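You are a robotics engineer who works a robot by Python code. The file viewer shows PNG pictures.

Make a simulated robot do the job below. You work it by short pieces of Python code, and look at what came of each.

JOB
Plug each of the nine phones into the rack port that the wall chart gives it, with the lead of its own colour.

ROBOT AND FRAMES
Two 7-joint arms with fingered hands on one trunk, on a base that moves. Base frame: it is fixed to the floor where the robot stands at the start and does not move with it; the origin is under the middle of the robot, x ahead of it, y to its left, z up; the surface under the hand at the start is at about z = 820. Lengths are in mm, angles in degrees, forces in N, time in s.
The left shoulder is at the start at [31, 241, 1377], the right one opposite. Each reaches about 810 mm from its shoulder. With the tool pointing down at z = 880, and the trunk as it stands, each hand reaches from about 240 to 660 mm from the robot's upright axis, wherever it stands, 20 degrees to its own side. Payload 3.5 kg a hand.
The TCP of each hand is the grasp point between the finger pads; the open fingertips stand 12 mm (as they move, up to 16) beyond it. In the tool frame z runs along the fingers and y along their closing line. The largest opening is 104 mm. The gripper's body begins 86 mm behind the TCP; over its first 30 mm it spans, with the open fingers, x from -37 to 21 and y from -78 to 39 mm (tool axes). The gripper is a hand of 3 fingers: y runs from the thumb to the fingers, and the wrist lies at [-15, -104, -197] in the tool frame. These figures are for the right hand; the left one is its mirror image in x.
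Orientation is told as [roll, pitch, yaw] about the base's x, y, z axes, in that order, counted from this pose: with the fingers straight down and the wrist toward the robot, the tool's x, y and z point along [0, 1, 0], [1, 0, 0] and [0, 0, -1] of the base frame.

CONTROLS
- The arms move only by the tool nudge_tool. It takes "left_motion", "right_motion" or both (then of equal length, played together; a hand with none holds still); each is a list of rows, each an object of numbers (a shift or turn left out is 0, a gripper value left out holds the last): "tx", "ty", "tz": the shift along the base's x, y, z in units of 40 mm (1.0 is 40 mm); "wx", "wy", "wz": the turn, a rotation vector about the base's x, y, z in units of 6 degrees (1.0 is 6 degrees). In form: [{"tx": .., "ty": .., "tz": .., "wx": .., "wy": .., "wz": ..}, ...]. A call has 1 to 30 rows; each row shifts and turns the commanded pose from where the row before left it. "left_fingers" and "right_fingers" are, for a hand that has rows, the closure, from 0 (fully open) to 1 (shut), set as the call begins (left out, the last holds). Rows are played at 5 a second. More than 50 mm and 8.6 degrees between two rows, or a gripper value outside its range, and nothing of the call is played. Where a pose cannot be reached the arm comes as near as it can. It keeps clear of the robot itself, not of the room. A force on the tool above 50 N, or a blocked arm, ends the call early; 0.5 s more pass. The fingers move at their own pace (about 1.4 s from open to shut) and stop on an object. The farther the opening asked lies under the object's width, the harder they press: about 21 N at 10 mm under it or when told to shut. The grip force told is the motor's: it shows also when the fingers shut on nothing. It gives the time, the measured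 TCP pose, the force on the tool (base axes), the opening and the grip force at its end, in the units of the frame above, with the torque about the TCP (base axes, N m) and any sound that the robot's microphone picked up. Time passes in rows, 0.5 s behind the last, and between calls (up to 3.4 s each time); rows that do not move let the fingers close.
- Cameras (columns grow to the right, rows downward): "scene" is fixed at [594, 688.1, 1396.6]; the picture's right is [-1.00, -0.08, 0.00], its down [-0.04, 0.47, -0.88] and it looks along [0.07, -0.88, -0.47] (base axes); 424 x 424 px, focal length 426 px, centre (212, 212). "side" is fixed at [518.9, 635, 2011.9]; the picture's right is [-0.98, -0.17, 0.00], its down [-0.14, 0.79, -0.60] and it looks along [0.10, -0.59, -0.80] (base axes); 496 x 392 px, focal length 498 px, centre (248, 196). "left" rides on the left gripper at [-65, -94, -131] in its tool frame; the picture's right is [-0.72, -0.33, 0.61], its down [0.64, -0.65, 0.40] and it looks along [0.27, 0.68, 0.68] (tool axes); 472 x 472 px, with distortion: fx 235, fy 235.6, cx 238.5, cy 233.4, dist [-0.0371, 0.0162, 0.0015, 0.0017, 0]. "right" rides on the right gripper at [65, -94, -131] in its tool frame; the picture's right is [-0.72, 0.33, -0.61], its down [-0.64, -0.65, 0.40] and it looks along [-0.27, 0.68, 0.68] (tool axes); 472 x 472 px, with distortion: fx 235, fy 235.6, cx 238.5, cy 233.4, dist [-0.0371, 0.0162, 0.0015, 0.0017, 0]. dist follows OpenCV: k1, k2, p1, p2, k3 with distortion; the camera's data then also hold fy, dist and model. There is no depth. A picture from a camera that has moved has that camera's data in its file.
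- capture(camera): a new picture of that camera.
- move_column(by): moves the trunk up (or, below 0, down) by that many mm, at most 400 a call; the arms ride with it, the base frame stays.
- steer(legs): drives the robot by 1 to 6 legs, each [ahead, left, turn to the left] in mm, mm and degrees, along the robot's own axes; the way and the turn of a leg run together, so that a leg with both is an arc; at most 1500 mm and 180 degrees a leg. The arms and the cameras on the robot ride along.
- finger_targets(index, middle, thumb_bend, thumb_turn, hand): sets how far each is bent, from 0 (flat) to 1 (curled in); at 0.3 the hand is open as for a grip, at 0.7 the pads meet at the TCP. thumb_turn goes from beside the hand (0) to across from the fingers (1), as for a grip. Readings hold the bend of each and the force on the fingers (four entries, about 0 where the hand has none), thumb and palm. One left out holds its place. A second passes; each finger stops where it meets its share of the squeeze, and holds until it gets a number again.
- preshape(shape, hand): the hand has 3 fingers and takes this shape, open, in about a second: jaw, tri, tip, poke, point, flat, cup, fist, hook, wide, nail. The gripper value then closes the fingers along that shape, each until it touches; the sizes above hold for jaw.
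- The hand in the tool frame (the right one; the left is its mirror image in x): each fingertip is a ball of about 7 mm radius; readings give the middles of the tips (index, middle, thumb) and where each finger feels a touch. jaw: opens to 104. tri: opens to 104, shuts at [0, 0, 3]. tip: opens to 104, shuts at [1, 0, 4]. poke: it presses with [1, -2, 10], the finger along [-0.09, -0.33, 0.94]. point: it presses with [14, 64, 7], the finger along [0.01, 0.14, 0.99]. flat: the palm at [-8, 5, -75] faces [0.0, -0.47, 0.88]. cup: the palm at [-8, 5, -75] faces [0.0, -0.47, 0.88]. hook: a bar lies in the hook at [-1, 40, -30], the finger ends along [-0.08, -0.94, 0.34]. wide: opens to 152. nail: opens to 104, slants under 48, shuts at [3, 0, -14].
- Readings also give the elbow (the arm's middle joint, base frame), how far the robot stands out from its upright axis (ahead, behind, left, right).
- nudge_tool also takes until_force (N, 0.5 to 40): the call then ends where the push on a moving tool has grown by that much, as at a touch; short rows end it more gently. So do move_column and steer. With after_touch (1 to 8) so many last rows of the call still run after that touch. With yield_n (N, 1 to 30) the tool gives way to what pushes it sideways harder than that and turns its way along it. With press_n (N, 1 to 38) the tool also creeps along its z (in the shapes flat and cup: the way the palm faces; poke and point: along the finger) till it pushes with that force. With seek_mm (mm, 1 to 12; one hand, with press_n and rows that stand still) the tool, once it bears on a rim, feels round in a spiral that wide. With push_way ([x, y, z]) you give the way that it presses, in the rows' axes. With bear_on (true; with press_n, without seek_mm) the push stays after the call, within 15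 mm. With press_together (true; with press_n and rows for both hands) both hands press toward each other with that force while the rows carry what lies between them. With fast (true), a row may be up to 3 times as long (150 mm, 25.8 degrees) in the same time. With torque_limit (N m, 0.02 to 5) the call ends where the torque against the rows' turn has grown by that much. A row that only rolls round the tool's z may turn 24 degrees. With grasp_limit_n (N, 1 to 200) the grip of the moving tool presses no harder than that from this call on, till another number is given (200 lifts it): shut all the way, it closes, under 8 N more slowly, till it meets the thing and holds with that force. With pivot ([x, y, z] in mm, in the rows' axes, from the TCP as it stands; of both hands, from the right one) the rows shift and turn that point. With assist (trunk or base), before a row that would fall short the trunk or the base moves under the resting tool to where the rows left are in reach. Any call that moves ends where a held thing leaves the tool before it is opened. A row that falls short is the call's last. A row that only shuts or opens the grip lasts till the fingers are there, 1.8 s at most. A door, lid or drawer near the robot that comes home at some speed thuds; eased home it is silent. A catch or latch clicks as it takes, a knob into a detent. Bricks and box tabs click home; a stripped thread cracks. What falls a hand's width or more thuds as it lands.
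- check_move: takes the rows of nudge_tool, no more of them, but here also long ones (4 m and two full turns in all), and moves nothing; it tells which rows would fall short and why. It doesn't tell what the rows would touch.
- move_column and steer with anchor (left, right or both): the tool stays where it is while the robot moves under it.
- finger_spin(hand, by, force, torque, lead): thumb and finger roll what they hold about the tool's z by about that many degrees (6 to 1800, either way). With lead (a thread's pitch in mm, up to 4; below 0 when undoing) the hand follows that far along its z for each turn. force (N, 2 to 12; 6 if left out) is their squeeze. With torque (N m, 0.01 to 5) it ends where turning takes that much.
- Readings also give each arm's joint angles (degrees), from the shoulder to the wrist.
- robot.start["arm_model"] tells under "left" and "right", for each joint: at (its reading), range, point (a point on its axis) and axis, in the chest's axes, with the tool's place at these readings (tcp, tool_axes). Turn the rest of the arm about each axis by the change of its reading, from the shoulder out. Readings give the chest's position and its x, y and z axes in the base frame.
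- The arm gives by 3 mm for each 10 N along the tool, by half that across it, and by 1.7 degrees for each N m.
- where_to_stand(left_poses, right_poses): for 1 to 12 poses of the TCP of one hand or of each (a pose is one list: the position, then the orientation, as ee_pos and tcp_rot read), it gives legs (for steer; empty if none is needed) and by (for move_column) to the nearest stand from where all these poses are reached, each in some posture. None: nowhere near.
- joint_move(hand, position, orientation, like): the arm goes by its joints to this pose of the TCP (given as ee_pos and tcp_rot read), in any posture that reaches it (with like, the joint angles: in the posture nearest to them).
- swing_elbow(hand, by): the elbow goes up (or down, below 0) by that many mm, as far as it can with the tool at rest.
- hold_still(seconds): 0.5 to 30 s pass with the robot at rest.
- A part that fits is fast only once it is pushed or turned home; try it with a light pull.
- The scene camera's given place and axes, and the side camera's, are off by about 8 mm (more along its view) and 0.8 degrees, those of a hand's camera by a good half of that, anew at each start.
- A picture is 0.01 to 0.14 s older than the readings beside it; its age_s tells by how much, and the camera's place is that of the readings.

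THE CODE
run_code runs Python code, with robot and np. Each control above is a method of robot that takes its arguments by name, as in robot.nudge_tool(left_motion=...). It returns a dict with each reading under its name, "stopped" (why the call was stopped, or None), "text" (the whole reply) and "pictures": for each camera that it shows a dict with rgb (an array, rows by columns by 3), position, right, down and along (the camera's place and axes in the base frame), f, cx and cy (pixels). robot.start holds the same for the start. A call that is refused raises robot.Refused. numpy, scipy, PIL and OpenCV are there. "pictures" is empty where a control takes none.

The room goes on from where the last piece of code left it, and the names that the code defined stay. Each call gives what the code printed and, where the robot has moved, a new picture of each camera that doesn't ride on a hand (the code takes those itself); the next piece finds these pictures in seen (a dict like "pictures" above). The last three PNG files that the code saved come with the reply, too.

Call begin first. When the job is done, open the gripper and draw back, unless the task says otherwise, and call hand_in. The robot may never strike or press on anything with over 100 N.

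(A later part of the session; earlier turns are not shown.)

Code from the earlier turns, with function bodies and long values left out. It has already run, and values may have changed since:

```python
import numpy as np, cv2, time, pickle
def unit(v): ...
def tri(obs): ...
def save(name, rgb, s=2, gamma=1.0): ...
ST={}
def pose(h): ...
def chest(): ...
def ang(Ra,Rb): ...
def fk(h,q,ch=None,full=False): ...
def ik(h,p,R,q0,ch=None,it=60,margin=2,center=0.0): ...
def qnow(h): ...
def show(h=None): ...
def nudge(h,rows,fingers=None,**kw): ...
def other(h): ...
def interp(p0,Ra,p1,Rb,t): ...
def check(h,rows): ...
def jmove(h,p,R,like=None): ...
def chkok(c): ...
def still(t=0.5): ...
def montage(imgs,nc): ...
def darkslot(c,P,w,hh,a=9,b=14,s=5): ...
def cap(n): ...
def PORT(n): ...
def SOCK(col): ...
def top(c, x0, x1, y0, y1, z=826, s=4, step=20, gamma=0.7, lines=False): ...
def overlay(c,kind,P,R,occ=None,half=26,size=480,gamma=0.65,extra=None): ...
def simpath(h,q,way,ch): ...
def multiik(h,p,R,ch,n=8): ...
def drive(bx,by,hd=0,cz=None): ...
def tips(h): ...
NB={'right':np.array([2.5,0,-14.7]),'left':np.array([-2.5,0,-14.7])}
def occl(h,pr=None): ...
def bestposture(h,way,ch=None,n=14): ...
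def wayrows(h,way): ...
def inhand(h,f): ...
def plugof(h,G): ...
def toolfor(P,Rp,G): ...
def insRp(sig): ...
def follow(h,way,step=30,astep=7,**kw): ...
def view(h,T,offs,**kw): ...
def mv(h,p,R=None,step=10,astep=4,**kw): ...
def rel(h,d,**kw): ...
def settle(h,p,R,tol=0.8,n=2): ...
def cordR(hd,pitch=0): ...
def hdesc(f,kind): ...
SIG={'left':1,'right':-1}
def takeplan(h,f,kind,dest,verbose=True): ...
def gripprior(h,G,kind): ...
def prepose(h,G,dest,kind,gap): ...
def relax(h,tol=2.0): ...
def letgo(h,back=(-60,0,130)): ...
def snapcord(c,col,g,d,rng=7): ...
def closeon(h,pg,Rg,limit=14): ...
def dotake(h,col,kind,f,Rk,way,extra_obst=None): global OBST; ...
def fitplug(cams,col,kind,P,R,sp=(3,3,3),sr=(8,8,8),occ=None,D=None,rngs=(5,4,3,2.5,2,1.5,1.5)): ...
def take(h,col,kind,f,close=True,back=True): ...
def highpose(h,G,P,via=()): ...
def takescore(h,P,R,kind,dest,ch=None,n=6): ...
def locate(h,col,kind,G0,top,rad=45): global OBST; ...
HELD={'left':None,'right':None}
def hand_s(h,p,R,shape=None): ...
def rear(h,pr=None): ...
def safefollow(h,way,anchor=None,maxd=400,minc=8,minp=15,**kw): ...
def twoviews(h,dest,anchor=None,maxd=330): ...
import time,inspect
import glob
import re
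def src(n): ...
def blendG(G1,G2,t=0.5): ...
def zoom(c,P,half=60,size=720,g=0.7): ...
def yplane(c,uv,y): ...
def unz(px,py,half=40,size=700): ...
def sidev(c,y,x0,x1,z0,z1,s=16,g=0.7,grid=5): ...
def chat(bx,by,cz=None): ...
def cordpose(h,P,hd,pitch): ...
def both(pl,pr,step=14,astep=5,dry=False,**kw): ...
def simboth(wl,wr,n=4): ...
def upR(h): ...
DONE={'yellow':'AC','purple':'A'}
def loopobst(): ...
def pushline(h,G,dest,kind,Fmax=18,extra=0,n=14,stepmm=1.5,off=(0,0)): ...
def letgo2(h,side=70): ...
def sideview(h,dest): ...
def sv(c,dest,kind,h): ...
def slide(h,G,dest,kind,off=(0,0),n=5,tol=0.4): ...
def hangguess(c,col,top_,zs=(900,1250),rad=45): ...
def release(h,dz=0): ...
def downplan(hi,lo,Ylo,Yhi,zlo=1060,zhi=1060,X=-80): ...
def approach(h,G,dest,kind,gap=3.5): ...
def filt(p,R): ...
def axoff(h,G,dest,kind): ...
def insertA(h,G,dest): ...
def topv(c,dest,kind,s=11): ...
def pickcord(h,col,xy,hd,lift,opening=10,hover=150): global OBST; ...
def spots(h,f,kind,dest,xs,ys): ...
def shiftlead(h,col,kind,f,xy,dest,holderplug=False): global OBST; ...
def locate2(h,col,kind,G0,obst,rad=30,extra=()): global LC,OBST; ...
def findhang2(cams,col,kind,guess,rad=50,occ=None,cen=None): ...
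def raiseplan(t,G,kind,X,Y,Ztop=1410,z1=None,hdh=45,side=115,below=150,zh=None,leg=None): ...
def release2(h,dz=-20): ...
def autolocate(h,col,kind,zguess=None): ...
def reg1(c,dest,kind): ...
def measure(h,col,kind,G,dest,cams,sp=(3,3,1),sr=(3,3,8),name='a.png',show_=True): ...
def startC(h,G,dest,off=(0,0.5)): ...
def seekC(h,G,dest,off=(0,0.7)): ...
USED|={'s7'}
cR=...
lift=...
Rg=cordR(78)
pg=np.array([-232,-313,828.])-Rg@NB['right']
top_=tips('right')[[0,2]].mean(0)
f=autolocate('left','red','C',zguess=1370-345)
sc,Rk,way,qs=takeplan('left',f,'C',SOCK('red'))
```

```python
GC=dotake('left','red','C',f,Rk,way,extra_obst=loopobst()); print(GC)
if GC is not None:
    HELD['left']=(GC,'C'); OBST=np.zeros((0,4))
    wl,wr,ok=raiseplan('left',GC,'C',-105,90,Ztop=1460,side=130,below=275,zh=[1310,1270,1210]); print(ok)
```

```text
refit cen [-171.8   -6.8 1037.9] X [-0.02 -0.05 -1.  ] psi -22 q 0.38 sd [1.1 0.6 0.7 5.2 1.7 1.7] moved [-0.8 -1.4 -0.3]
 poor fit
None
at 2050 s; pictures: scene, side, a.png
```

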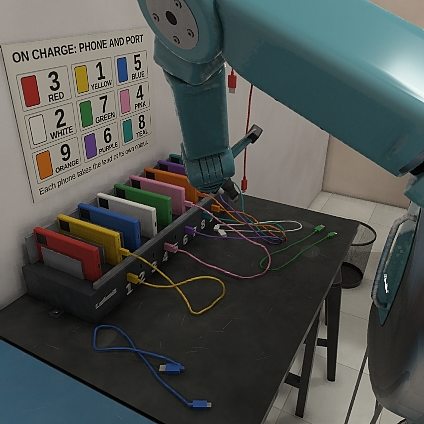

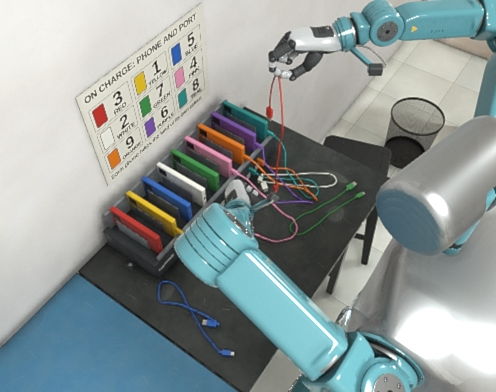

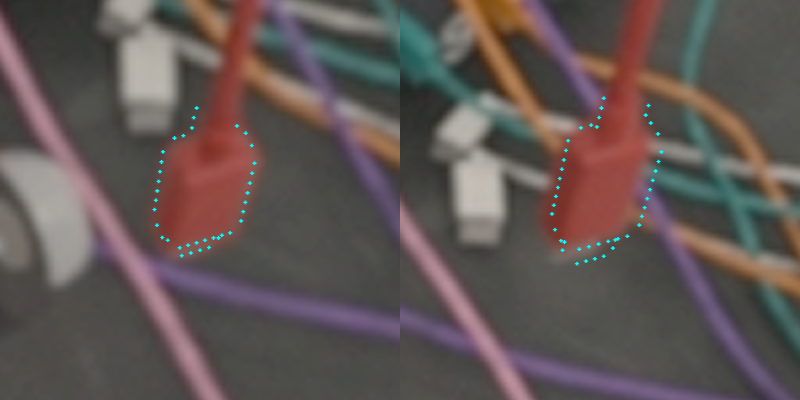

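```python
code='''
def finishtake(h,col,kind,f,Rk,wait=4):
    global OBST
    still(wait); cb=cap(h)
    best=[fitplug([cb],col,kind,f['P']+d,Rk,sp=(0.8,3,3),sr=(5,3,3),occ=occl(h)) for d in ([0,0,0],[2,0,0],[-2,0,0],[0,2,0],[0,-2,0])]
    f2=max(best,key=lambda x:x['q']); print(' refit',hdesc(f2,kind))
    ims=[overlay(cb,kind,f2['P'],f2['R'],None,half=30,size=400)]
    G,im=take(h,col,kind,f2); OBST=np.zeros((0,4))
    ims+=[cv2.resize(im,(400,400)),overlay(cap(h),kind,*plugof(h,G),occl(h),half=35,size=400,extra=tips(h))]
    save('a.png',montage(ims,3),1); return gripprior(h,G,kind)
'''
open('lib42.py','w').write(code); exec(code)
GC=finishtake('left','red','C',f,Rk); print(GC)
HELD['left']=(GC,'C'); OBST=np.zeros((0,4))
wl,wr,ok=raiseplan('left',GC,'C',-105,90,Ztop=1460,side=130,below=275,zh=[1310,1270,1210]); print(ok)
```

```text
refit cen [-170.9   -6.  1038.2] X [-0.   -0.01 -1.  ] psi -20 q 0.62 sd [0.8 0.6 0.6 4.1 1.7 1.7]
 take: tips in plug [[-15.2, 0.7, 21.4], [-17.0, 1.8, -16.8]] q 0.64
 take: tips in plug [[-13.5, -1.4, 18.2], [-15.5, -0.2, -20.0]] q 0.72
 shut: w 5.0 gf 21.3 touch [[-1.9, 2.2, 3.0], None, [-0.4, -5.2, 1.9]] [[-0.7, 6.1, 2.7], [9.0, -3.5, -58.2], [0.7, -9.3, 1.4]]
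(array([ 9.95, -1.6 , 13.24]), array([[ 0.66,  0.75,  0.  ],
       [ 0.  ,  0.  ,  1.  ],
       [ 0.75, -0.66,  0.  ]]))
 scores -99 -99 pair [181, 172, 170] tether [314, 289, 268, 252, 241, 228, 217, 209, 202, 159, 136, 145, 180, 196, 219, 246, 278]
  left left hand would fall short: row 2 (row 2: joint 3, 5 at its end (1 is at the shoulder); short by 39.0 mm and 85.0 degrees; another posture of the arm reaches the last pose; with assist the robot looks for a place from which the rows are in reach)
lef
  right right hand would fall short: row 2, 3, 4 (row 2: joint 3, 7 at its end (1 is at the shoulder); short by 21.0 mm and 0.0 degrees; another posture of the arm reaches the last pose; with assist the robot looks for a place from which the rows are in reac
False
at 2062 s; pictures: scene, side, a.png
```

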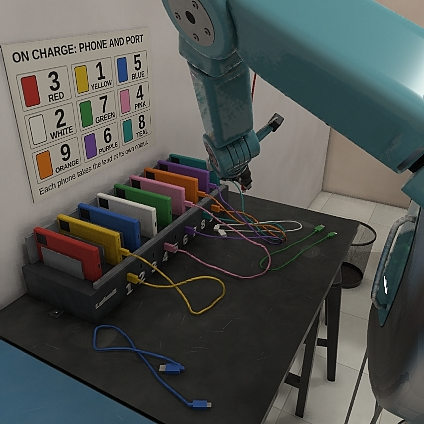

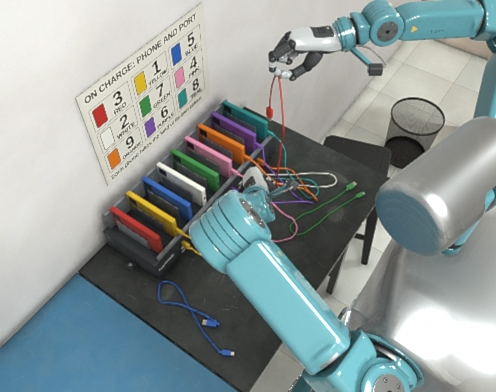

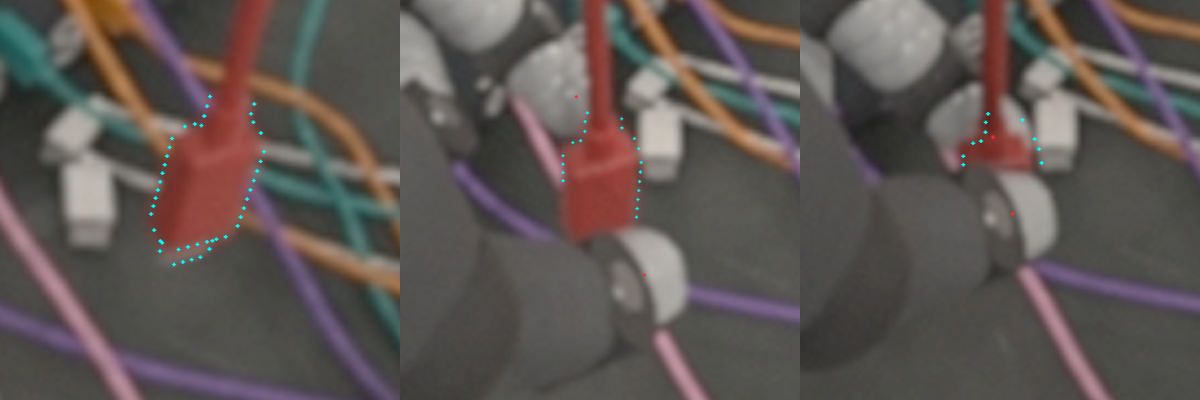

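```python
show(); print(ST['left_elbow'],ST['right_elbow'])
am=robot.start['arm_model']; print([j['range'] for j in am['left']['joints']] if 'joints' in am['left'] else am['left'].keys())
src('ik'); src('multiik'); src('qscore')
for h,w in (('left',wl),('right',wr)):
    out=[]
    for q in multiik(h,*pose(h),chest(),24):
        sc,qs=simpath(h,q,[pose(h)]+w,chest()); out.append((round(sc),q.round().astype(int).tolist()))
    for o in sorted(out,reverse=True)[:8]: print(h,o)
```

```text
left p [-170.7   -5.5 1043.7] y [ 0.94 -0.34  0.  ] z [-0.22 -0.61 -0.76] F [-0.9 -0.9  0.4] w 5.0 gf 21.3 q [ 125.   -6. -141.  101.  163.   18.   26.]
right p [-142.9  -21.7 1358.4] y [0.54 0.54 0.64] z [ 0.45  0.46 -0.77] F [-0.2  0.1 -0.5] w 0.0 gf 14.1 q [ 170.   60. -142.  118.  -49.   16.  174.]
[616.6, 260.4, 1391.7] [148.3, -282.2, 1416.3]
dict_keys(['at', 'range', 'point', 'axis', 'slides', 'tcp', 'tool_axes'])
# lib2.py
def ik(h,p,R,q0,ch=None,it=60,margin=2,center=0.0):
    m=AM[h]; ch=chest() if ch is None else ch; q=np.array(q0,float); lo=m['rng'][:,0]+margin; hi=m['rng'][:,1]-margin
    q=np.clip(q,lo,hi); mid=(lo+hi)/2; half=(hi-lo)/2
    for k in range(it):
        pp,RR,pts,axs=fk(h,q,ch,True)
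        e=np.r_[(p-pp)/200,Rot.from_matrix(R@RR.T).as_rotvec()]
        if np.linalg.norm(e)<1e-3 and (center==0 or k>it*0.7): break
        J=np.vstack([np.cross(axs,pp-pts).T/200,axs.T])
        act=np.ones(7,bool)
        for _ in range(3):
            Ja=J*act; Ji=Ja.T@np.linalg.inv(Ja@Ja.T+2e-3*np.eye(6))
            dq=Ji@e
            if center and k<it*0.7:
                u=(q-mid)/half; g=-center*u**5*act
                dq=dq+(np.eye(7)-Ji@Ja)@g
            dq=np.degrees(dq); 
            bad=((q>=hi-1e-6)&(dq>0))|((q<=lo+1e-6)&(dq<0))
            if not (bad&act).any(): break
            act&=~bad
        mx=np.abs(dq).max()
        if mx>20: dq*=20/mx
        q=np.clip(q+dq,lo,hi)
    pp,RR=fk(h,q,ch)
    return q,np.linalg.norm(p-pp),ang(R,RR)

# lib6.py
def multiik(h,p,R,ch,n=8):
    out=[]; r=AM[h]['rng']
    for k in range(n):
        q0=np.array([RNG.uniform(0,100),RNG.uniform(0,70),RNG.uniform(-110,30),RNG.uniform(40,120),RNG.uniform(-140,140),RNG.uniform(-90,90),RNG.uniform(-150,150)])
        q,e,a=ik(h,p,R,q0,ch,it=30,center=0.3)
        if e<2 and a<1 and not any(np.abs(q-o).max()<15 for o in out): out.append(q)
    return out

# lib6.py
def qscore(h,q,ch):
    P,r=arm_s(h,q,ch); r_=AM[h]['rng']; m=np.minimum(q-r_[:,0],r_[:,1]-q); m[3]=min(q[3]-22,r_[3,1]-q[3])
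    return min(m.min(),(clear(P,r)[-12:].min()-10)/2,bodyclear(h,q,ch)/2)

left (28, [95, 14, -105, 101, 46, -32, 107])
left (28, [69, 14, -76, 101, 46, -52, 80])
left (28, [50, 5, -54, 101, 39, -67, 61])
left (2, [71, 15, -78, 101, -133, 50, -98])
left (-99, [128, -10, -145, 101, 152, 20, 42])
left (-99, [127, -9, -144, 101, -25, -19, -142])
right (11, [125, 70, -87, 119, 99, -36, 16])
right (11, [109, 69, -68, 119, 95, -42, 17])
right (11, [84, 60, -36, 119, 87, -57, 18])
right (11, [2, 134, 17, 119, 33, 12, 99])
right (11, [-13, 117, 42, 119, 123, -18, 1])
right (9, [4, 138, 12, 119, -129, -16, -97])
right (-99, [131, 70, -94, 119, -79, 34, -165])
at 2062 s; pictures: none, as the robot has not moved
```

```python
def jsim(h,q0,q1,n=10):
    ch=chest(); ps=[fk(h,q0+(np.array(q1,float)-q0)*t,ch) for t in np.linspace(0,1,n+1)]
    print(h,'dev',[(p-ps[0][0]).round().astype(int).tolist() for p,R in ps[1:-1:2]],'rot',[round(ang(R,ps[0][1])) for p,R in ps[1:-1:2]])
    return ps
ch=chest()
pl=pose('left')[0]+[10,70,110]; Rl=pose('left')[1]
ql,e,a=ik('left',pl,Rl,qnow('left'),ch); print(ql.round(),e,a)
for q in multiik('left',pl,Rl,ch,16): print(q.round(),round(simpath('left',q,[(pl,Rl)]+wl[1:],ch)[0])); jsim('left',ql,q)
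for q in ([125,70,-87,119,99,-36,16],[109,69,-68,119,95,-42,17]): jsim('right',qnow('right'),q)
```

```text
[ 139.   12. -138.  109.  159.    3.   27.] 0.007651764591588141 0.0010154117323253357
[ 141.    9. -141.  109.  122.    5.   67.] -99
left dev [[1, 0, 0], [1, 0, 0], [2, 0, 0], [1, 0, 0], [1, 0, 0]] rot [0, 0, 0, 0, 0]
[  83.   26.  -70.  109. -114.   57. -103.] 2
left dev [[-18, -30, 5], [-65, -86, 53], [-137, -96, 104], [-174, -65, 81], [-88, -32, 14]] rot [39, 115, 172, 101, 33]
[ 63.  14. -46. 109.  56. -78.  64.] 28
left dev [[-65, -35, -18], [-159, -67, -23], [-184, -77, -9], [-143, -75, 9], [-52, -40, 12]] rot [14, 33, 40, 34, 14]
[ 139.   12. -137.  109.  -13.   -3. -161.] -99
left dev [[1, 16, -17], [34, 40, -24], [63, 30, 4], [46, -1, 29], [9, -9, 16]] rot [36, 108, 180, 108, 36]
[ 134.   16. -131.  109. -116.    7.  -63.] 2
left dev [[-1, 10, -12], [23, 24, -17], [41, 12, 6], [23, -10, 23], [-1, -9, 11]] rot [36, 108, 180, 108, 36]
[ 140.   11. -139.  109.  -42.   -4. -130.] -99
left dev [[0, 16, -17], [34, 43, -26], [65, 34, 2], [51, 2, 28], [11, -8, 16]] rot [36, 108, 180, 108, 36]
[ 92.  28. -81. 109.  69. -49.  81.] 28
left dev [[-35, -18, -8], [-84, -36, -13], [-100, -39, -13], [-81, -34, -10], [-33, -16, -4]] rot [8, 19, 22, 19, 8]
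[ 136.   14. -134.  109. -135.    4.  -42.] 2
left dev [[-1, 12, -14], [25, 31, -21], [49, 21, 2], [34, -4, 23], [5, -8, 12]] rot [36, 108, 180, 108, 36]
right dev [[-5, 23, 26], [2, 36, 75], [24, 19, 93], [39, -1, 69], [22, -6, 22]] rot [9, 21, 25, 21, 9]
right dev [[-5, 28, 29], [1, 46, 83], [25, 29, 104], [41, 4, 77], [24, -5, 25]] rot [9, 23, 28, 23, 10]
at 2062 s; pictures: none, as the robot has not moved
```

```python
mv('left',pl,Rl,step=10); print(qnow('left').round())
ps=jsim('left',qnow('left'),[92,28,-81,109,69,-49,81])
if max(ang(R,Rl) for p,R in ps)<45:
    jmove('left',pl,Rl,[92,28,-81,109,69,-49,81])
    rel('left',[10,30,60],step=10)
    jmove('right',*pose('right'),[125,70,-87,119,99,-36,16])
still(1.5); show(); save('a.png',np.hstack([cap('left')['rgb'],cap('right')['rgb']]),1.3)
```

```text
[ 139.   12. -138.  109.  147.    3.   39.]
left dev [[-31, -16, -10], [-75, -34, -17], [-89, -38, -17], [-72, -34, -13], [-28, -16, -6]] rot [7, 16, 19, 16, 6]
Traceback (most recent call last):
  File "code212", line 6, in <module>
    jmove('right',*pose('right'),[125,70,-87,119,99,-36,16])
    ~~~~~^^^^^^^^^^^^^^^^^^^^^^^^^^^^^^^^^^^^^^^^^^^^^^^^^^^
Refused: it found no way there; nothing moved
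at 2070 s; pictures: scene, side
```

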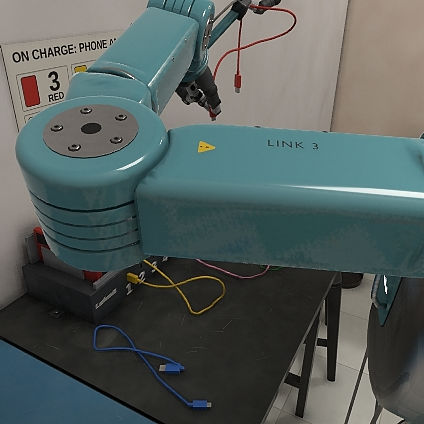

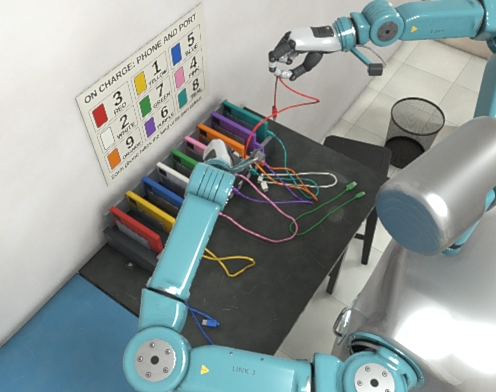

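```python
show(); H=tips('right')[[0,2]].mean(0)
for hd,pt in ((45,40),(20,40),(70,40),(45,20),(20,20),(70,20),(45,60),(70,60),(90,40),(0,30)):
    w=[cordpose('right',[-155,-30,1290],(hd+45)/2,(pt+40)/2),cordpose('right',[-160,0,1190],hd,pt)]
    sc,qs=simpath('right',qnow('right'),[pose('right')]+w,chest())
    print(hd,pt,round(sc),qs[-1].round(),check('right',wayrows('right',w))['text'][:95])
```

```text
left p [-150.5   94.5 1214.6] y [ 0.94 -0.35  0.  ] z [-0.23 -0.61 -0.76] F [ 0.4 -0.   0.1] w 5.2 gf 21.0 q [ 95.  31. -73. 107.  81. -55.  72.]
right p [-142.9  -21.8 1358.4] y [0.54 0.54 0.64] z [ 0.45  0.46 -0.77] F [ 0.  -0.1  0. ] w 0.0 gf 13.6 q [ 170.   60. -142.  118.  -49.   16.  174.]
45 40 -99 [ 170.   60. -142.  118.  -49.   16.  174.] right hand would fall short: row 1, 2 (row 1: joint 1, 3, 7 at its end (1 is at the shoulder); 
20 40 -99 [ 170.   60. -142.  118.  -49.   16.  174.] right hand would fall short: row 1, 2 (row 1: joint 1, 7 at its end (1 is at the shoulder); sho
70 40 -2 [100.  69. -96. 115. -25.  26. 113.] every row is in reach
right fingertips at the last pose, as now bent (base frame): [[603.0, -98
45 20 -99 [ 170.   60. -142.  118.  -49.   16.  174.] right hand would fall short: row 1, 2 (row 1: joint 1, 3, 7 at its end (1 is at the shoulder); 
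20 20 -99 [ 170.   60. -142.  118.  -49.   16.  174.] right hand would fall short: row 1, 2 (row 1: joint 1, 7 at its end (1 is at the shoulder); sho
70 20 -2 [ 118.   61. -107.  112.  -50.   37.  145.] every row is in reach
right fingertips at the last pose, as now bent (base frame): [[603.0, -98
45 60 -2 [ 78.  75. -88. 134. -57. -21. 134.] right hand would fall short: row 1, 2 (row 1: joint 1, 3, 7 at its end (1 is at the shoulder); 
70 60 -2 [ 68.  70. -72. 113.   9.  29.  70.] every row is in reach
right fingertips at the last pose, as now bent (base frame): [[602.0, -98
90 40 -2 [ 92.  59. -86.  97. -19.  54. 102.] every row is in reach
right fingertips at the last pose, as now bent (base frame): [[601.0, -97
0 30 -99 [ 170.   60. -142.  118.  -49.   16.  174.] right hand would fall short: row 1, 2 (row 1: joint 1, 7 at its end (1 is at the shoulder); sho
at 2070 s; pictures: scene, side
```

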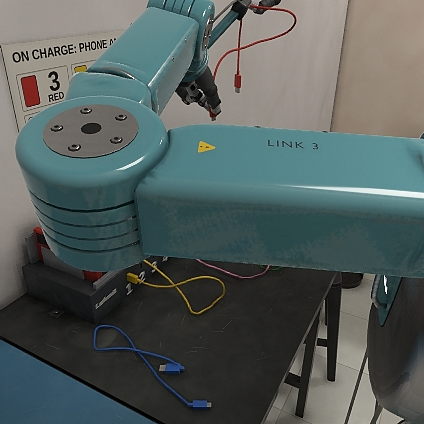

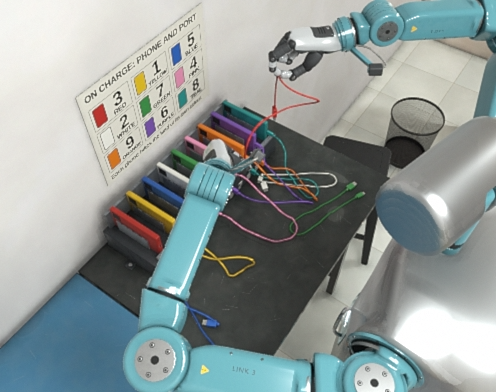

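```python
Ri=insRp(1)
wl=[toolfor(np.array([-105,120,1240.]),Ri,GC),toolfor(np.array([-105,120,1340.]),interp(H,Ri,H,upR('left'),0.6)[1],GC),toolfor(np.array([-105,100,1460.]),upR('left'),GC)]
wr=[cordpose('right',[-155,-35,1310],62,42),cordpose('right',[-160,-20,1230],72,45),cordpose('right',[-160,45,1185],75,45)]
S=simboth(wl,wr); print(S['left'],S['right'],S['pair'],[round(np.linalg.norm(rear('left',a)-(b[0]+b[1]@NB['right']))) for a,b in zip(S['left_w'],S['right_w'])])
oks=[check(h,wayrows(h,w)) for h,w in (('left',wl),('right',wr))]; print([c['text'][:120] for c in oks])
if all(chkok(c) for c in oks) and min(S['pair'])>25:
    for a,b in zip(wl,wr): both(a,b,step=10,astep=4)
    still(0.8); save('a.png',np.hstack([cap('left')['rgb'],cap('right')['rgb']]),1.3); show()
```

```text
29 -2 [162, 121, 95, 89, 91, 82, 80, 84, 102, 115, 138, 168, 197] [186, 176, 170, 169, 171, 157, 154, 163, 182, 195, 216, 244, 276]
['every row is in reach\nleft fingertips at the last pose, as now bent (base frame): [[676.0, -27.0, 1454.0], [647.0, 15.0,', 'every row is in reach\nright fingertips at the last pose, as now bent (base frame): [[621.0, -57.0, 1188.0], [608.0, -93.']
left p [-122.4  104.9 1455.3] y [-0.34 -0.94  0.  ] z [ 0.84 -0.31 -0.44] F [ 0.3 -0.1 -0.8] w 5.2 gf 21.0 q [123.  25. -69.  91.  98. -53. -54.]
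right p [-153.5   54.  1173.1] y [0.18 0.68 0.71] z [ 0.19  0.68 -0.71] F [ 0.7  0.6 -0.5] w 0.0 gf 13.6 q [  99.   62. -100.  113.   -6.   24.   92.]
at 2083 s; pictures: scene, side, a.png
```

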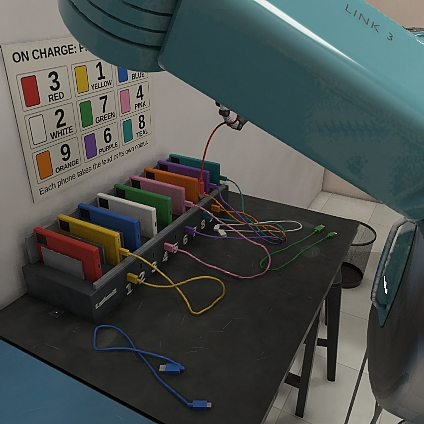

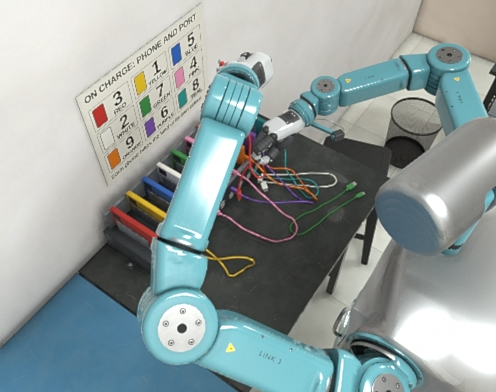

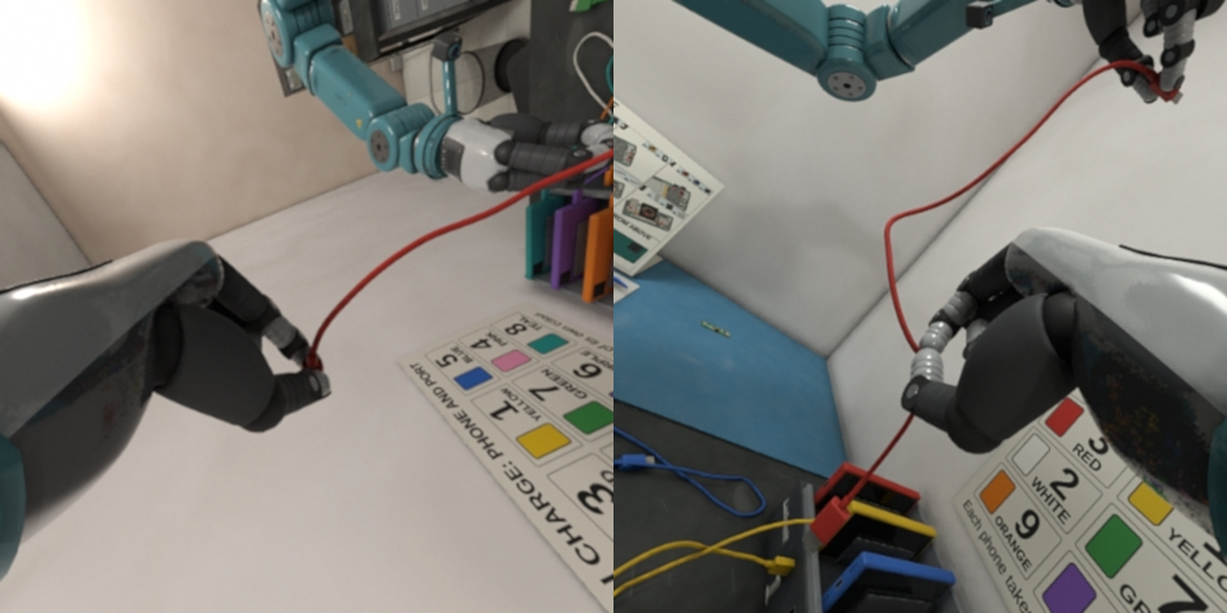

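```python
code='''
def prep(h,way,tail=()):
    """change to the best arm posture for way, well outboard of the hanging lead"""
    s=1 if h=='left' else -1; p,R=way[0]; ps=np.array([min(p[0],-110),way[1][0][1]+s*220,max(p[2]+50,1090)]); w=[(ps,R)]+list(way)+list(tail)
    sc,qs=bestposture(h,w,n=12)
    if qs is None: print(' prep: no posture'); return False
    p0=pose(h)[0]; mv(h,np.array([min(p0[0],-60),ps[1] if (ps[1]-p0[1])*s>0 else p0[1],max(p0[2]+20,1090)]),step=20)
    try: jmove(h,ps,R,qs[0])
    except robot.Refused as e: print(' prep refused',e); return False
    print(' prep score',round(sc),qnow(h).round()); return True
def needprep(h,way,tail=()):
    w=[pose(h)]+list(way)+list(tail); sc,qs=simpath(h,qnow(h),w,chest()); print(' from here: score',round(sc)); return sc<6
'''
open('lib43.py','w').write(code); exec(code)
release2('right'); f=autolocate('right','red','A'); print(rear('left'))
sc,Rk,way,qs=takeplan('right',f,'A',PORT(3)); print(sc)
```

```text
Traceback (most recent call last):
  File "code215", line 15, in <module>
    release2('right'); f=autolocate('right','red','A'); print(rear('left'))
                         ~~~~~~~~~~^^^^^^^^^^^^^^^^^^^
ValueError: not enough values to unpack (expected 2, got 1)
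at 2106 s; pictures: scene, side
```

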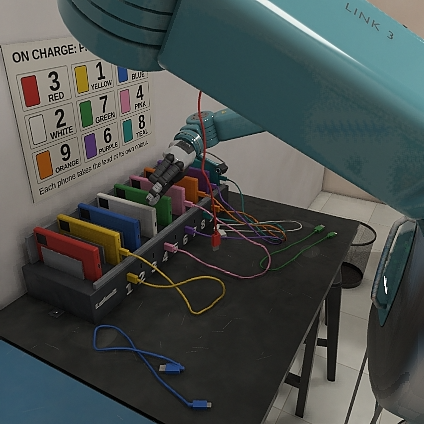

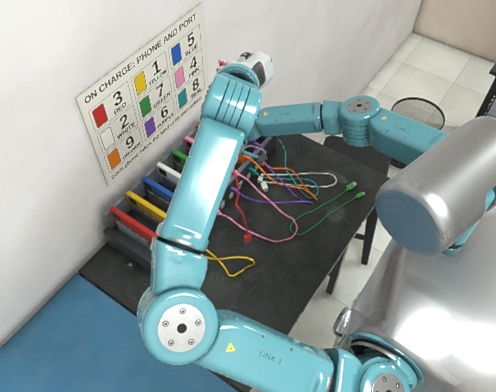

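```python
save('a.png',np.hstack([c['rgb'] for c in LC]),1.4); print(len(LC),[c['position'].round() for c in LC],rear('left')); show()
```

```text
2 [array([-268.,  -28., 1043.]), array([ -86.,  -53., 1031.])] [-133.86  110.87 1450.51]
left p [-122.5  105.  1455.2] y [-0.34 -0.94  0.  ] z [ 0.84 -0.31 -0.44] F [ 0.8  1.  -0.2] w 3.8 gf 20.6 q [123.  25. -69.  91.  98. -53. -54.]
right p [ -32.8  115.6 1027. ] y [-0.4   0.71  0.57] z [ 0.26  0.69 -0.68] F [-0.3 -0.3  0. ] w 23.3 gf 0.0 q [ 78.  23. -90.  48. -13.  63.  51.]
at 2106 s; pictures: a.png
```

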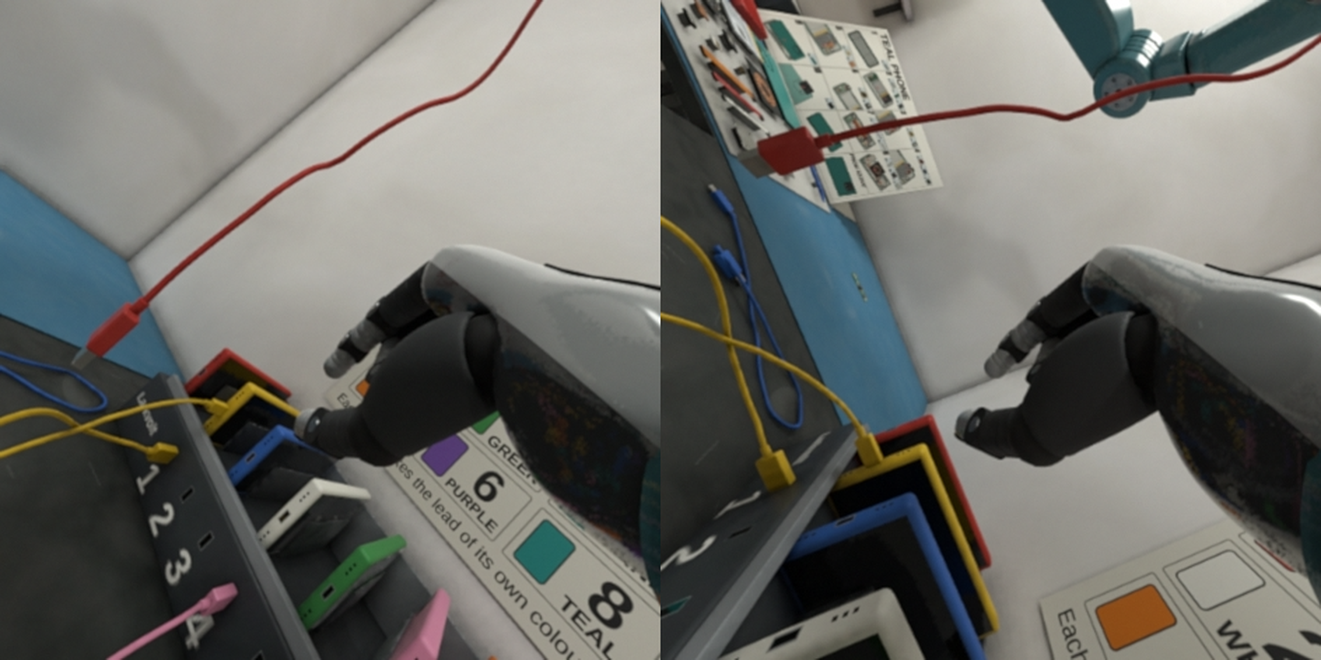

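```python
PA,e=tri([(LC[0],np.array([115,330])/1.4),(LC[1],np.array([790-661,152])/1.4)]); print(PA,e)
f=findhang2(LC,'red','A',PA,cen=PA); print(hdesc(f,'A'))
save('b.png',montage([overlay(k,'A',f['P'],f['R'],None,half=30,size=330) for k in LC],2),1)
sc,Rk,way,qs=takeplan('right',f,'A',PORT(3)); print(sc); needprep('right',way)
```

```text
[-175.61  119.23  977.66] [array([-1.1,  1.2]), array([ 1.7, -0.1])]
Traceback (most recent call last):
  File "code217", line 2, in <module>
    f=findhang2(LC,'red','A',PA,cen=PA); print(hdesc(f,'A'))
ValueError: not enough values to unpack (expected 2, got 1)
at 2106 s; pictures: none, as the robot has not moved
```

```python
import traceback
try: f=findhang2(LC,'red','A',PA,cen=PA)
except Exception: traceback.print_exc()
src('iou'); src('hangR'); print(type(ch),type(out),type(am),type(ps),type(oks))
```

```text
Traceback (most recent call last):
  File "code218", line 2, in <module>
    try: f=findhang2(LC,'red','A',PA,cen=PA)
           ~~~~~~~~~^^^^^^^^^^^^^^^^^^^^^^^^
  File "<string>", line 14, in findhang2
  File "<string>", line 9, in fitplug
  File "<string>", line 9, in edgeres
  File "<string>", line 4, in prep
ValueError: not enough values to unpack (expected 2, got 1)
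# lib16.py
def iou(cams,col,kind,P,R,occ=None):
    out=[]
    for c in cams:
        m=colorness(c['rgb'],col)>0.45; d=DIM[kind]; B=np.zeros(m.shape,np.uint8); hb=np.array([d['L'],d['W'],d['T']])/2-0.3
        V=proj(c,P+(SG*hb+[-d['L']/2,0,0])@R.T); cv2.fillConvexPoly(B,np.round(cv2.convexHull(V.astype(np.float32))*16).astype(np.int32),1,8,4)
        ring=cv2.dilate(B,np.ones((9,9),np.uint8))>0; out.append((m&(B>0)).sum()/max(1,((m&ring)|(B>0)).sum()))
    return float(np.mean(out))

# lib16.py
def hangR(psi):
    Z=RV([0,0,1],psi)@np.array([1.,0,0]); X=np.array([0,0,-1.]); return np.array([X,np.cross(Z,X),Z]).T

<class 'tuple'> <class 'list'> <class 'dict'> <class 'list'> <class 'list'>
at 2106 s; pictures: none, as the robot has not moved
```

```python
repost=prep
old={}
for fn in sorted(glob.glob('lib*.py'),key=lambda s:int(re.sub(r'\D','',s) or 0)):
    k=int(re.sub(r'\D','',fn) or 0); t=open(fn).read()
    if k<=26:
        for m in re.finditer(r'^def (\w+)\(.*?(?=^\S)',t+'\nX',re.S|re.M): old[m.group(1)]=m.group(0)
exec(old['prep'])
print([n for n in old if not callable(globals().get(n))])
print([n for n in ['both','zoom','slide','approach','release','filt','spots','sv','topv','sideview','upR','src','pushline','measure','blendG','jsim','chat','cordpose','yplane','unz','sidev'] if n in old])
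open('lib43.py','w').write(code.replace('def prep','def repost'))
f=findhang2(LC,'red','A',PA,cen=PA); print(hdesc(f,'A'))
save('b.png',montage([overlay(k,'A',f['P'],f['R'],None,half=30,size=330) for k in LC],2),1)
sc,Rk,way,qs=takeplan('right',f,'A',PORT(3)); print(sc); needprep('right',way)
```

```text
[]
['measure']
  psi scores [(159, 1.51), (161, 1.5), (65, 1.05), (70, 1.0), (74, 1.02), (135, 1.29), (137, 1.31), (139, 1.32), (158, 1.5)]
cen [-176.1  119.9  977.3] X [-0.   -0.02 -1.  ] psi -22 q 0.70 sd [0.2 0.2 0.1 2.  0.5 0.7]
  option psi -22 score 6 pair 305 [ 34.  27. -58. 129.   2. -83. 103.]
  option psi 158 score -99 pair -99 None
5.649109098256787
 from here: score 6
at 2106 s; pictures: b.png
```

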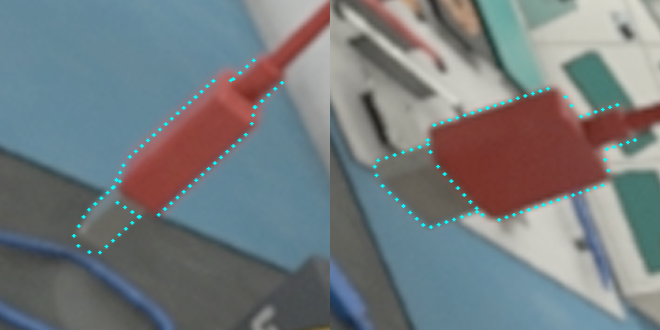

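```python
GA=dotake('right','red','A',f,Rk,way,extra_obst=loopobst()); print(GA); show()
if GA is not None:
    HELD['right']=(GA,'A'); OBST=np.zeros((0,4)); wl,wr,ok=downplan('left','right',80,250,zlo=1020,zhi=1090); print(ok)
```

```text
refit cen [-174.1  120.8  978.1] X [-0.02 -0.01 -1.  ] psi -20 q 0.51 sd [1.  0.6 0.7 2.8 1.2 1.2] moved [1.9 1.  0.8]
 take: tips in plug [[-13.3, -0.6, 17.7], [-13.9, -2.0, -21.6]] q 0.77
 take: tips in plug [[-14.5, 0.6, 19.8], [-14.8, -0.3, -19.5]] q 0.77
 shut: w 4.9 gf 21.0 touch [[1.0, 4.2, 3.6], None, [0.2, -3.9, 2.6]] [[1.1, 7.6, 3.6], [-9.2, -1.1, -58.8], [-0.1, -9.1, 1.8]]
(array([-9.71, -0.75, 14.78]), array([[-0.64,  0.77,  0.  ],
       [ 0.  , -0.  ,  1.  ],
       [ 0.77,  0.64,  0.  ]]))
left p [-122.5  104.9 1455.3] y [-0.34 -0.94  0.  ] z [ 0.84 -0.31 -0.44] F [-0.9 -0.1 -0.7] w 3.8 gf 20.6 q [123.  25. -69.  91.  98. -53. -54.]
right p [-173.5  118.   983.7] y [ 0.94 -0.35 -0.01] z [ 0.21  0.6  -0.77] F [ 0.9 -0.  -0.9] w 4.9 gf 21.0 q [ 38.  30. -61. 128.   6. -81. 106.]
 scores 21 15 pair [303, 277, 236, 202, 181, 170, 165, 163, 166, 157, 120, 100, 90] tether [454, 406, 362, 323, 292, 271, 253, 238, 228, 211, 199, 190, 184]
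True
at 2121 s; pictures: scene, side, a.png
```

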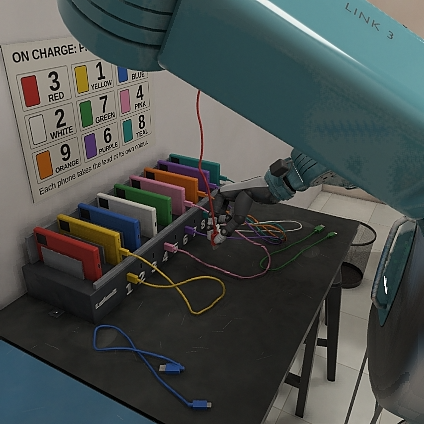

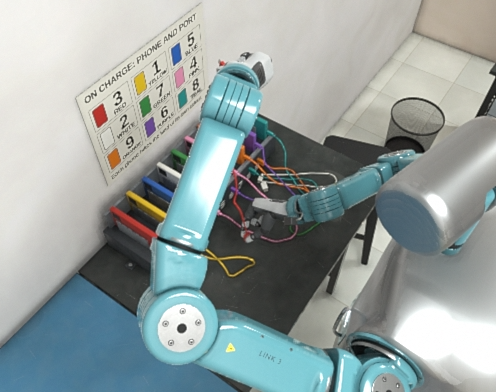

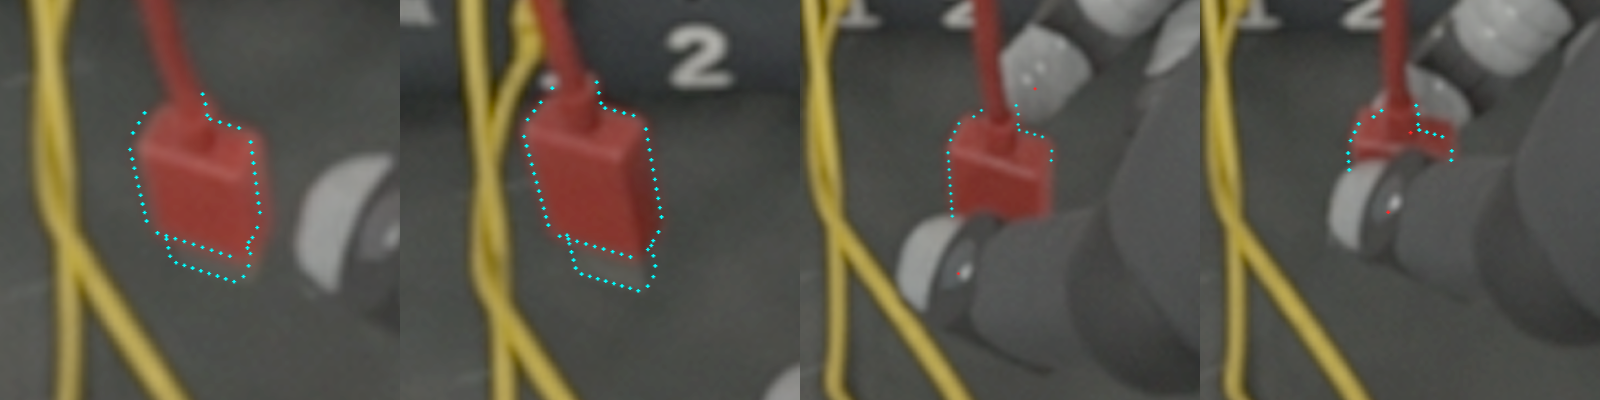

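```python
code='''
def toport(h,col,dest):
    global OBST
    G=HELD[h][0]; o=other(h); Ri=insRp(SIG[h]); OBST=np.zeros((0,4))
    way=[toolfor(dest+[-65,0,110],Ri,G),toolfor(dest+[-50,0,45],Ri,G),prepose(h,G,dest,'A',14)]
    safefollow(h,way,minc=3,step=10); print(settle(h,*way[-1]))
    OBST=loopobst(); cams=twoviews(o,dest,anchor=rear(h)); print(len(cams))
    return measure(h,col,'A',G,dest,cams)
'''
open('lib44.py','w').write(code); exec(code)
dest=PORT(3)
for a,b in zip(wl,wr): both(a,b,step=14,astep=5)
f,cs=toport('right','red',dest)
```

```text
[ 0.4  0.3 -0.5]
2
  register n 5 med 0.22 shift [-1.3  0.2 -0.4] [-0.03  0.    0.08]
  reg1 0.87 [0.1 0.  0.1]
  register n 5 med 0.21 shift [-1.  -0.1  0. ] [-0.06  0.01  0.07]
  reg1 0.6 [-0.7  1.2 -0.9]
  cen [-42.3  89.7 869.5] head -0.5 pitch 4.5 roll -89.7 q 0.72 sd [0.3 0.4 0.3 2.5 1.6 2.4] tip-dest [-16.8   3.5   3.3] balls [[-12.6, 2.8, 5.0], [-12.8, 1.4, -11.2]]
at 2144 s; pictures: scene, side, a.png
```

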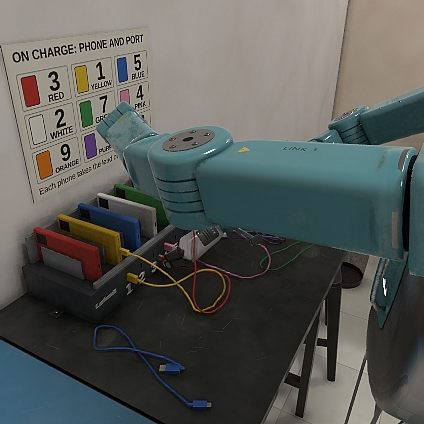

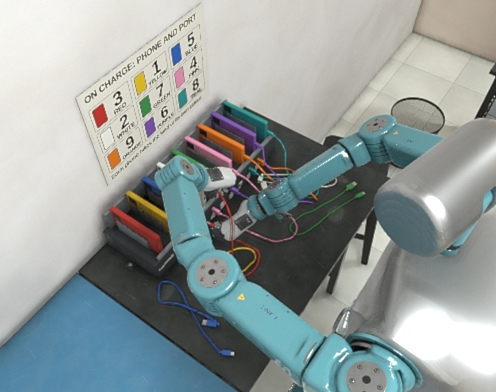

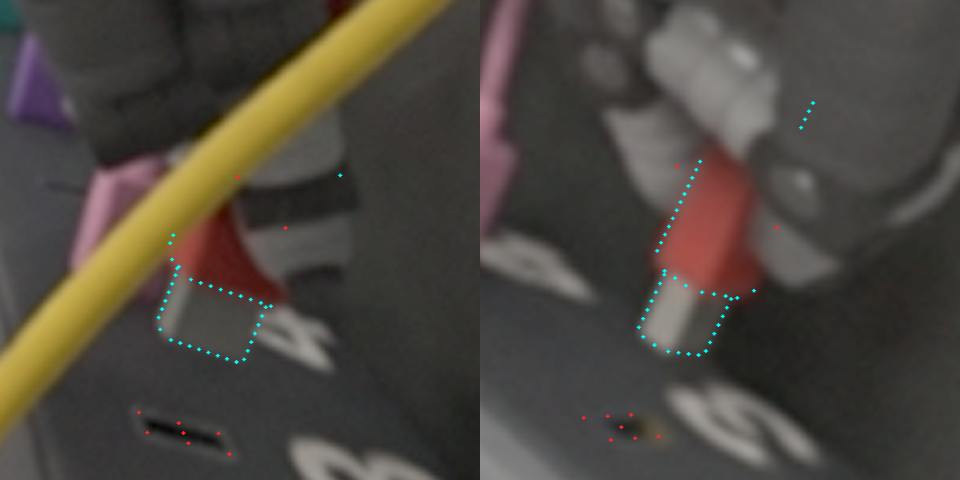

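```python
code='''
def reg1(c,dest,kind):
    Q,sc=darkslot(c,dest,5,12.6,9,13) if kind=='A' else darkslot(c,dest,3,8.4,6.5,10)
    if sc<0.7 or np.linalg.norm(Q-dest)>5: print('  reg1 skipped',round(sc,2),(Q-dest).round(1)); return c
    u=unit(dest-c['position']); d=Q-dest; d=d-u*(d@u); c=dict(c); c['position']=c['position']-d
    print('  reg1',round(sc,2),(-d).round(1)); return c
'''
open('lib45.py','w').write(code); exec(code)
f,cs=measure('right','red','A',GA,dest,cs)
f,cs=measure('right','red','A',GA,dest,[cs[0],cap('left')])
```

```text
register n 5 med 0.25 shift [-0.2  0.  -0. ] [0.02 0.01 0.02]
  reg1 0.87 [ 0.1  0.1 -0.1]
  register n 6 med 0.25 shift [ 0.5 -0.9  0.6] [ 0.    0.09 -0.03]
  reg1 skipped 0.6 [ 0.  -0.4  2.6]
  cen [-41.4  87.9 868.8] head -0.7 pitch 3.8 roll -89.8 q 0.72 sd [0.3 0.4 0.3 2.5 1.6 2.3] tip-dest [-15.9   1.5   2.4] balls [[-13.5, 2.0, 6.8], [-13.6, 0.7, -9.4]]
  register n 5 med 0.17 shift [-0.1 -0.1  0.1] [ 0.02 -0.02  0.01]
  reg1 0.87 [ 0.1  0.1 -0.1]
  register n 5 med 0.21 shift [-1.  -0.1  0. ] [-0.06  0.01  0.07]
  reg1 skipped 0.61 [ 0.  -0.4  2.6]
  cen [-41.4  87.7 868.8] head -0.5 pitch 3.6 roll -89.9 q 0.71 sd [0.3 0.4 0.3 2.5 1.6 2.4] tip-dest [-15.8   1.5   2.3] balls [[-13.5, 2.0, 7.0], [-13.7, 0.7, -9.2]]
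at 2144 s; pictures: a.png
```

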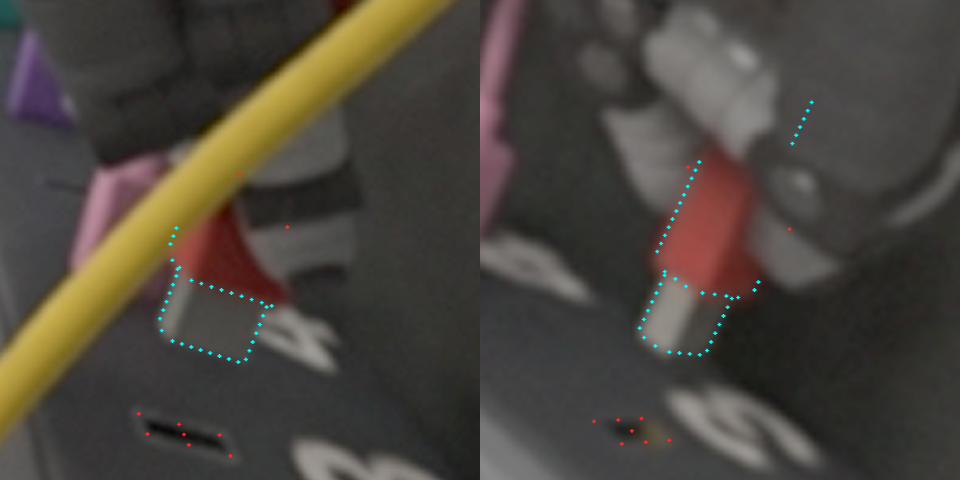

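```python
GA=inhand('right',f); HELD['right']=(GA,'A')
print(insertA('right',GA,dest))
save('a.png',zoom(cap('left'),dest,50,500),1); show()
```

```text
at [-3.9  0.1  0.5]
 touch: [ 2.3 -1.6 -0.5] [-1.  -0.3 -0.6] stopped 
 seek: [ 6.5 -0.3  1. ] [-3.4  2.6 -1.2] heard None | None | {}
    [6.9, -0.3, 0.9] [-8.3, 1.1, -1.4] 
    [8.2, -0.0, -0.5] [-9.8, 0.1, -1.8] 
    [8.7, -0.0, -0.2] [-11.0, 0.3, -2.1] 
    [7.9, -0.7, 0.6] [-12.8, 0.1, -2.4] 
    [11.1, 0.3, 0.6] [-11.0, 0.5, -1.4] 
    [12.3, 0.2, 0.8] [-11.3, -0.1, -3.2] snap
True
left p [-48.4  61.1 997.7] y [-0.44 -0.89  0.06] z [ 0.25 -0.18 -0.95] F [-0.1  0.4  0.2] w 3.4 gf 21.1 q [ 84.  -2. -83.  38. 116. -65. -92.]
right p [-16.6  86.  869.6] y [-0.  1. -0.] z [ 0.72  0.   -0.69] F [-11.3  -0.1  -3.2] w 5.2 gf 20.9 q [  72.   28. -101.   79.   27.  -13.   -8.]
at 2172 s; pictures: scene, side, a.png
```

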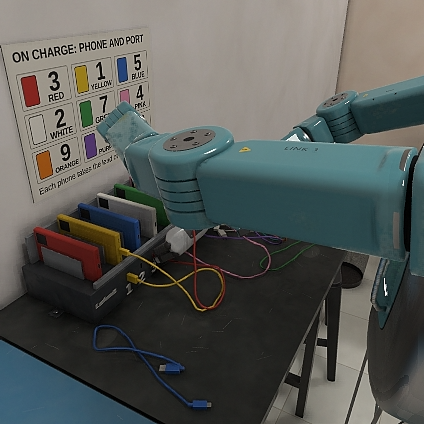

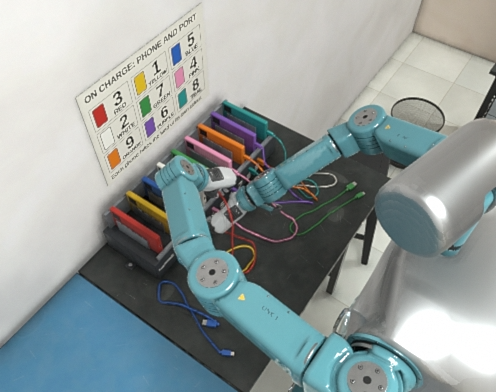

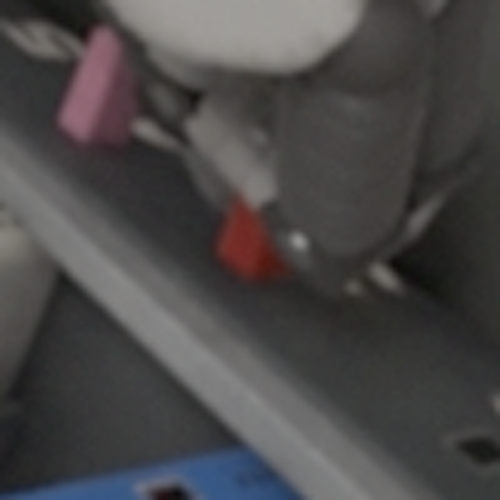

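```python
print(relax('right')); OBST=np.zeros((0,4)); Ri=insRp(1); anchor=PORT(3)+[-32,0,0]
way=[(pose('left')[0]+[-10,40,70],pose('left')[1]),toolfor(np.array([-85,190,1090.]),Ri,GC)]
safefollow('left',way,minp=8,step=10)
nudge('right',[{}]*3,fingers=0.82); r=rel('right',[-12,0,40],step=8,until_force=4); r=rel('right',[-20,-10,90],step=12,until_force=4); rel('right',[-20,-70,30],step=20); HELD['right']=None
USED|={'p2','d2'}; DONE['red']='A'
still(0.5); save('a.png',np.hstack([cap('left')['rgb'],cap('right')['rgb']]),1.5)
```

```text
[-1.3  2.1 -3.4]
at 2190 s; pictures: scene, side, a.png
```

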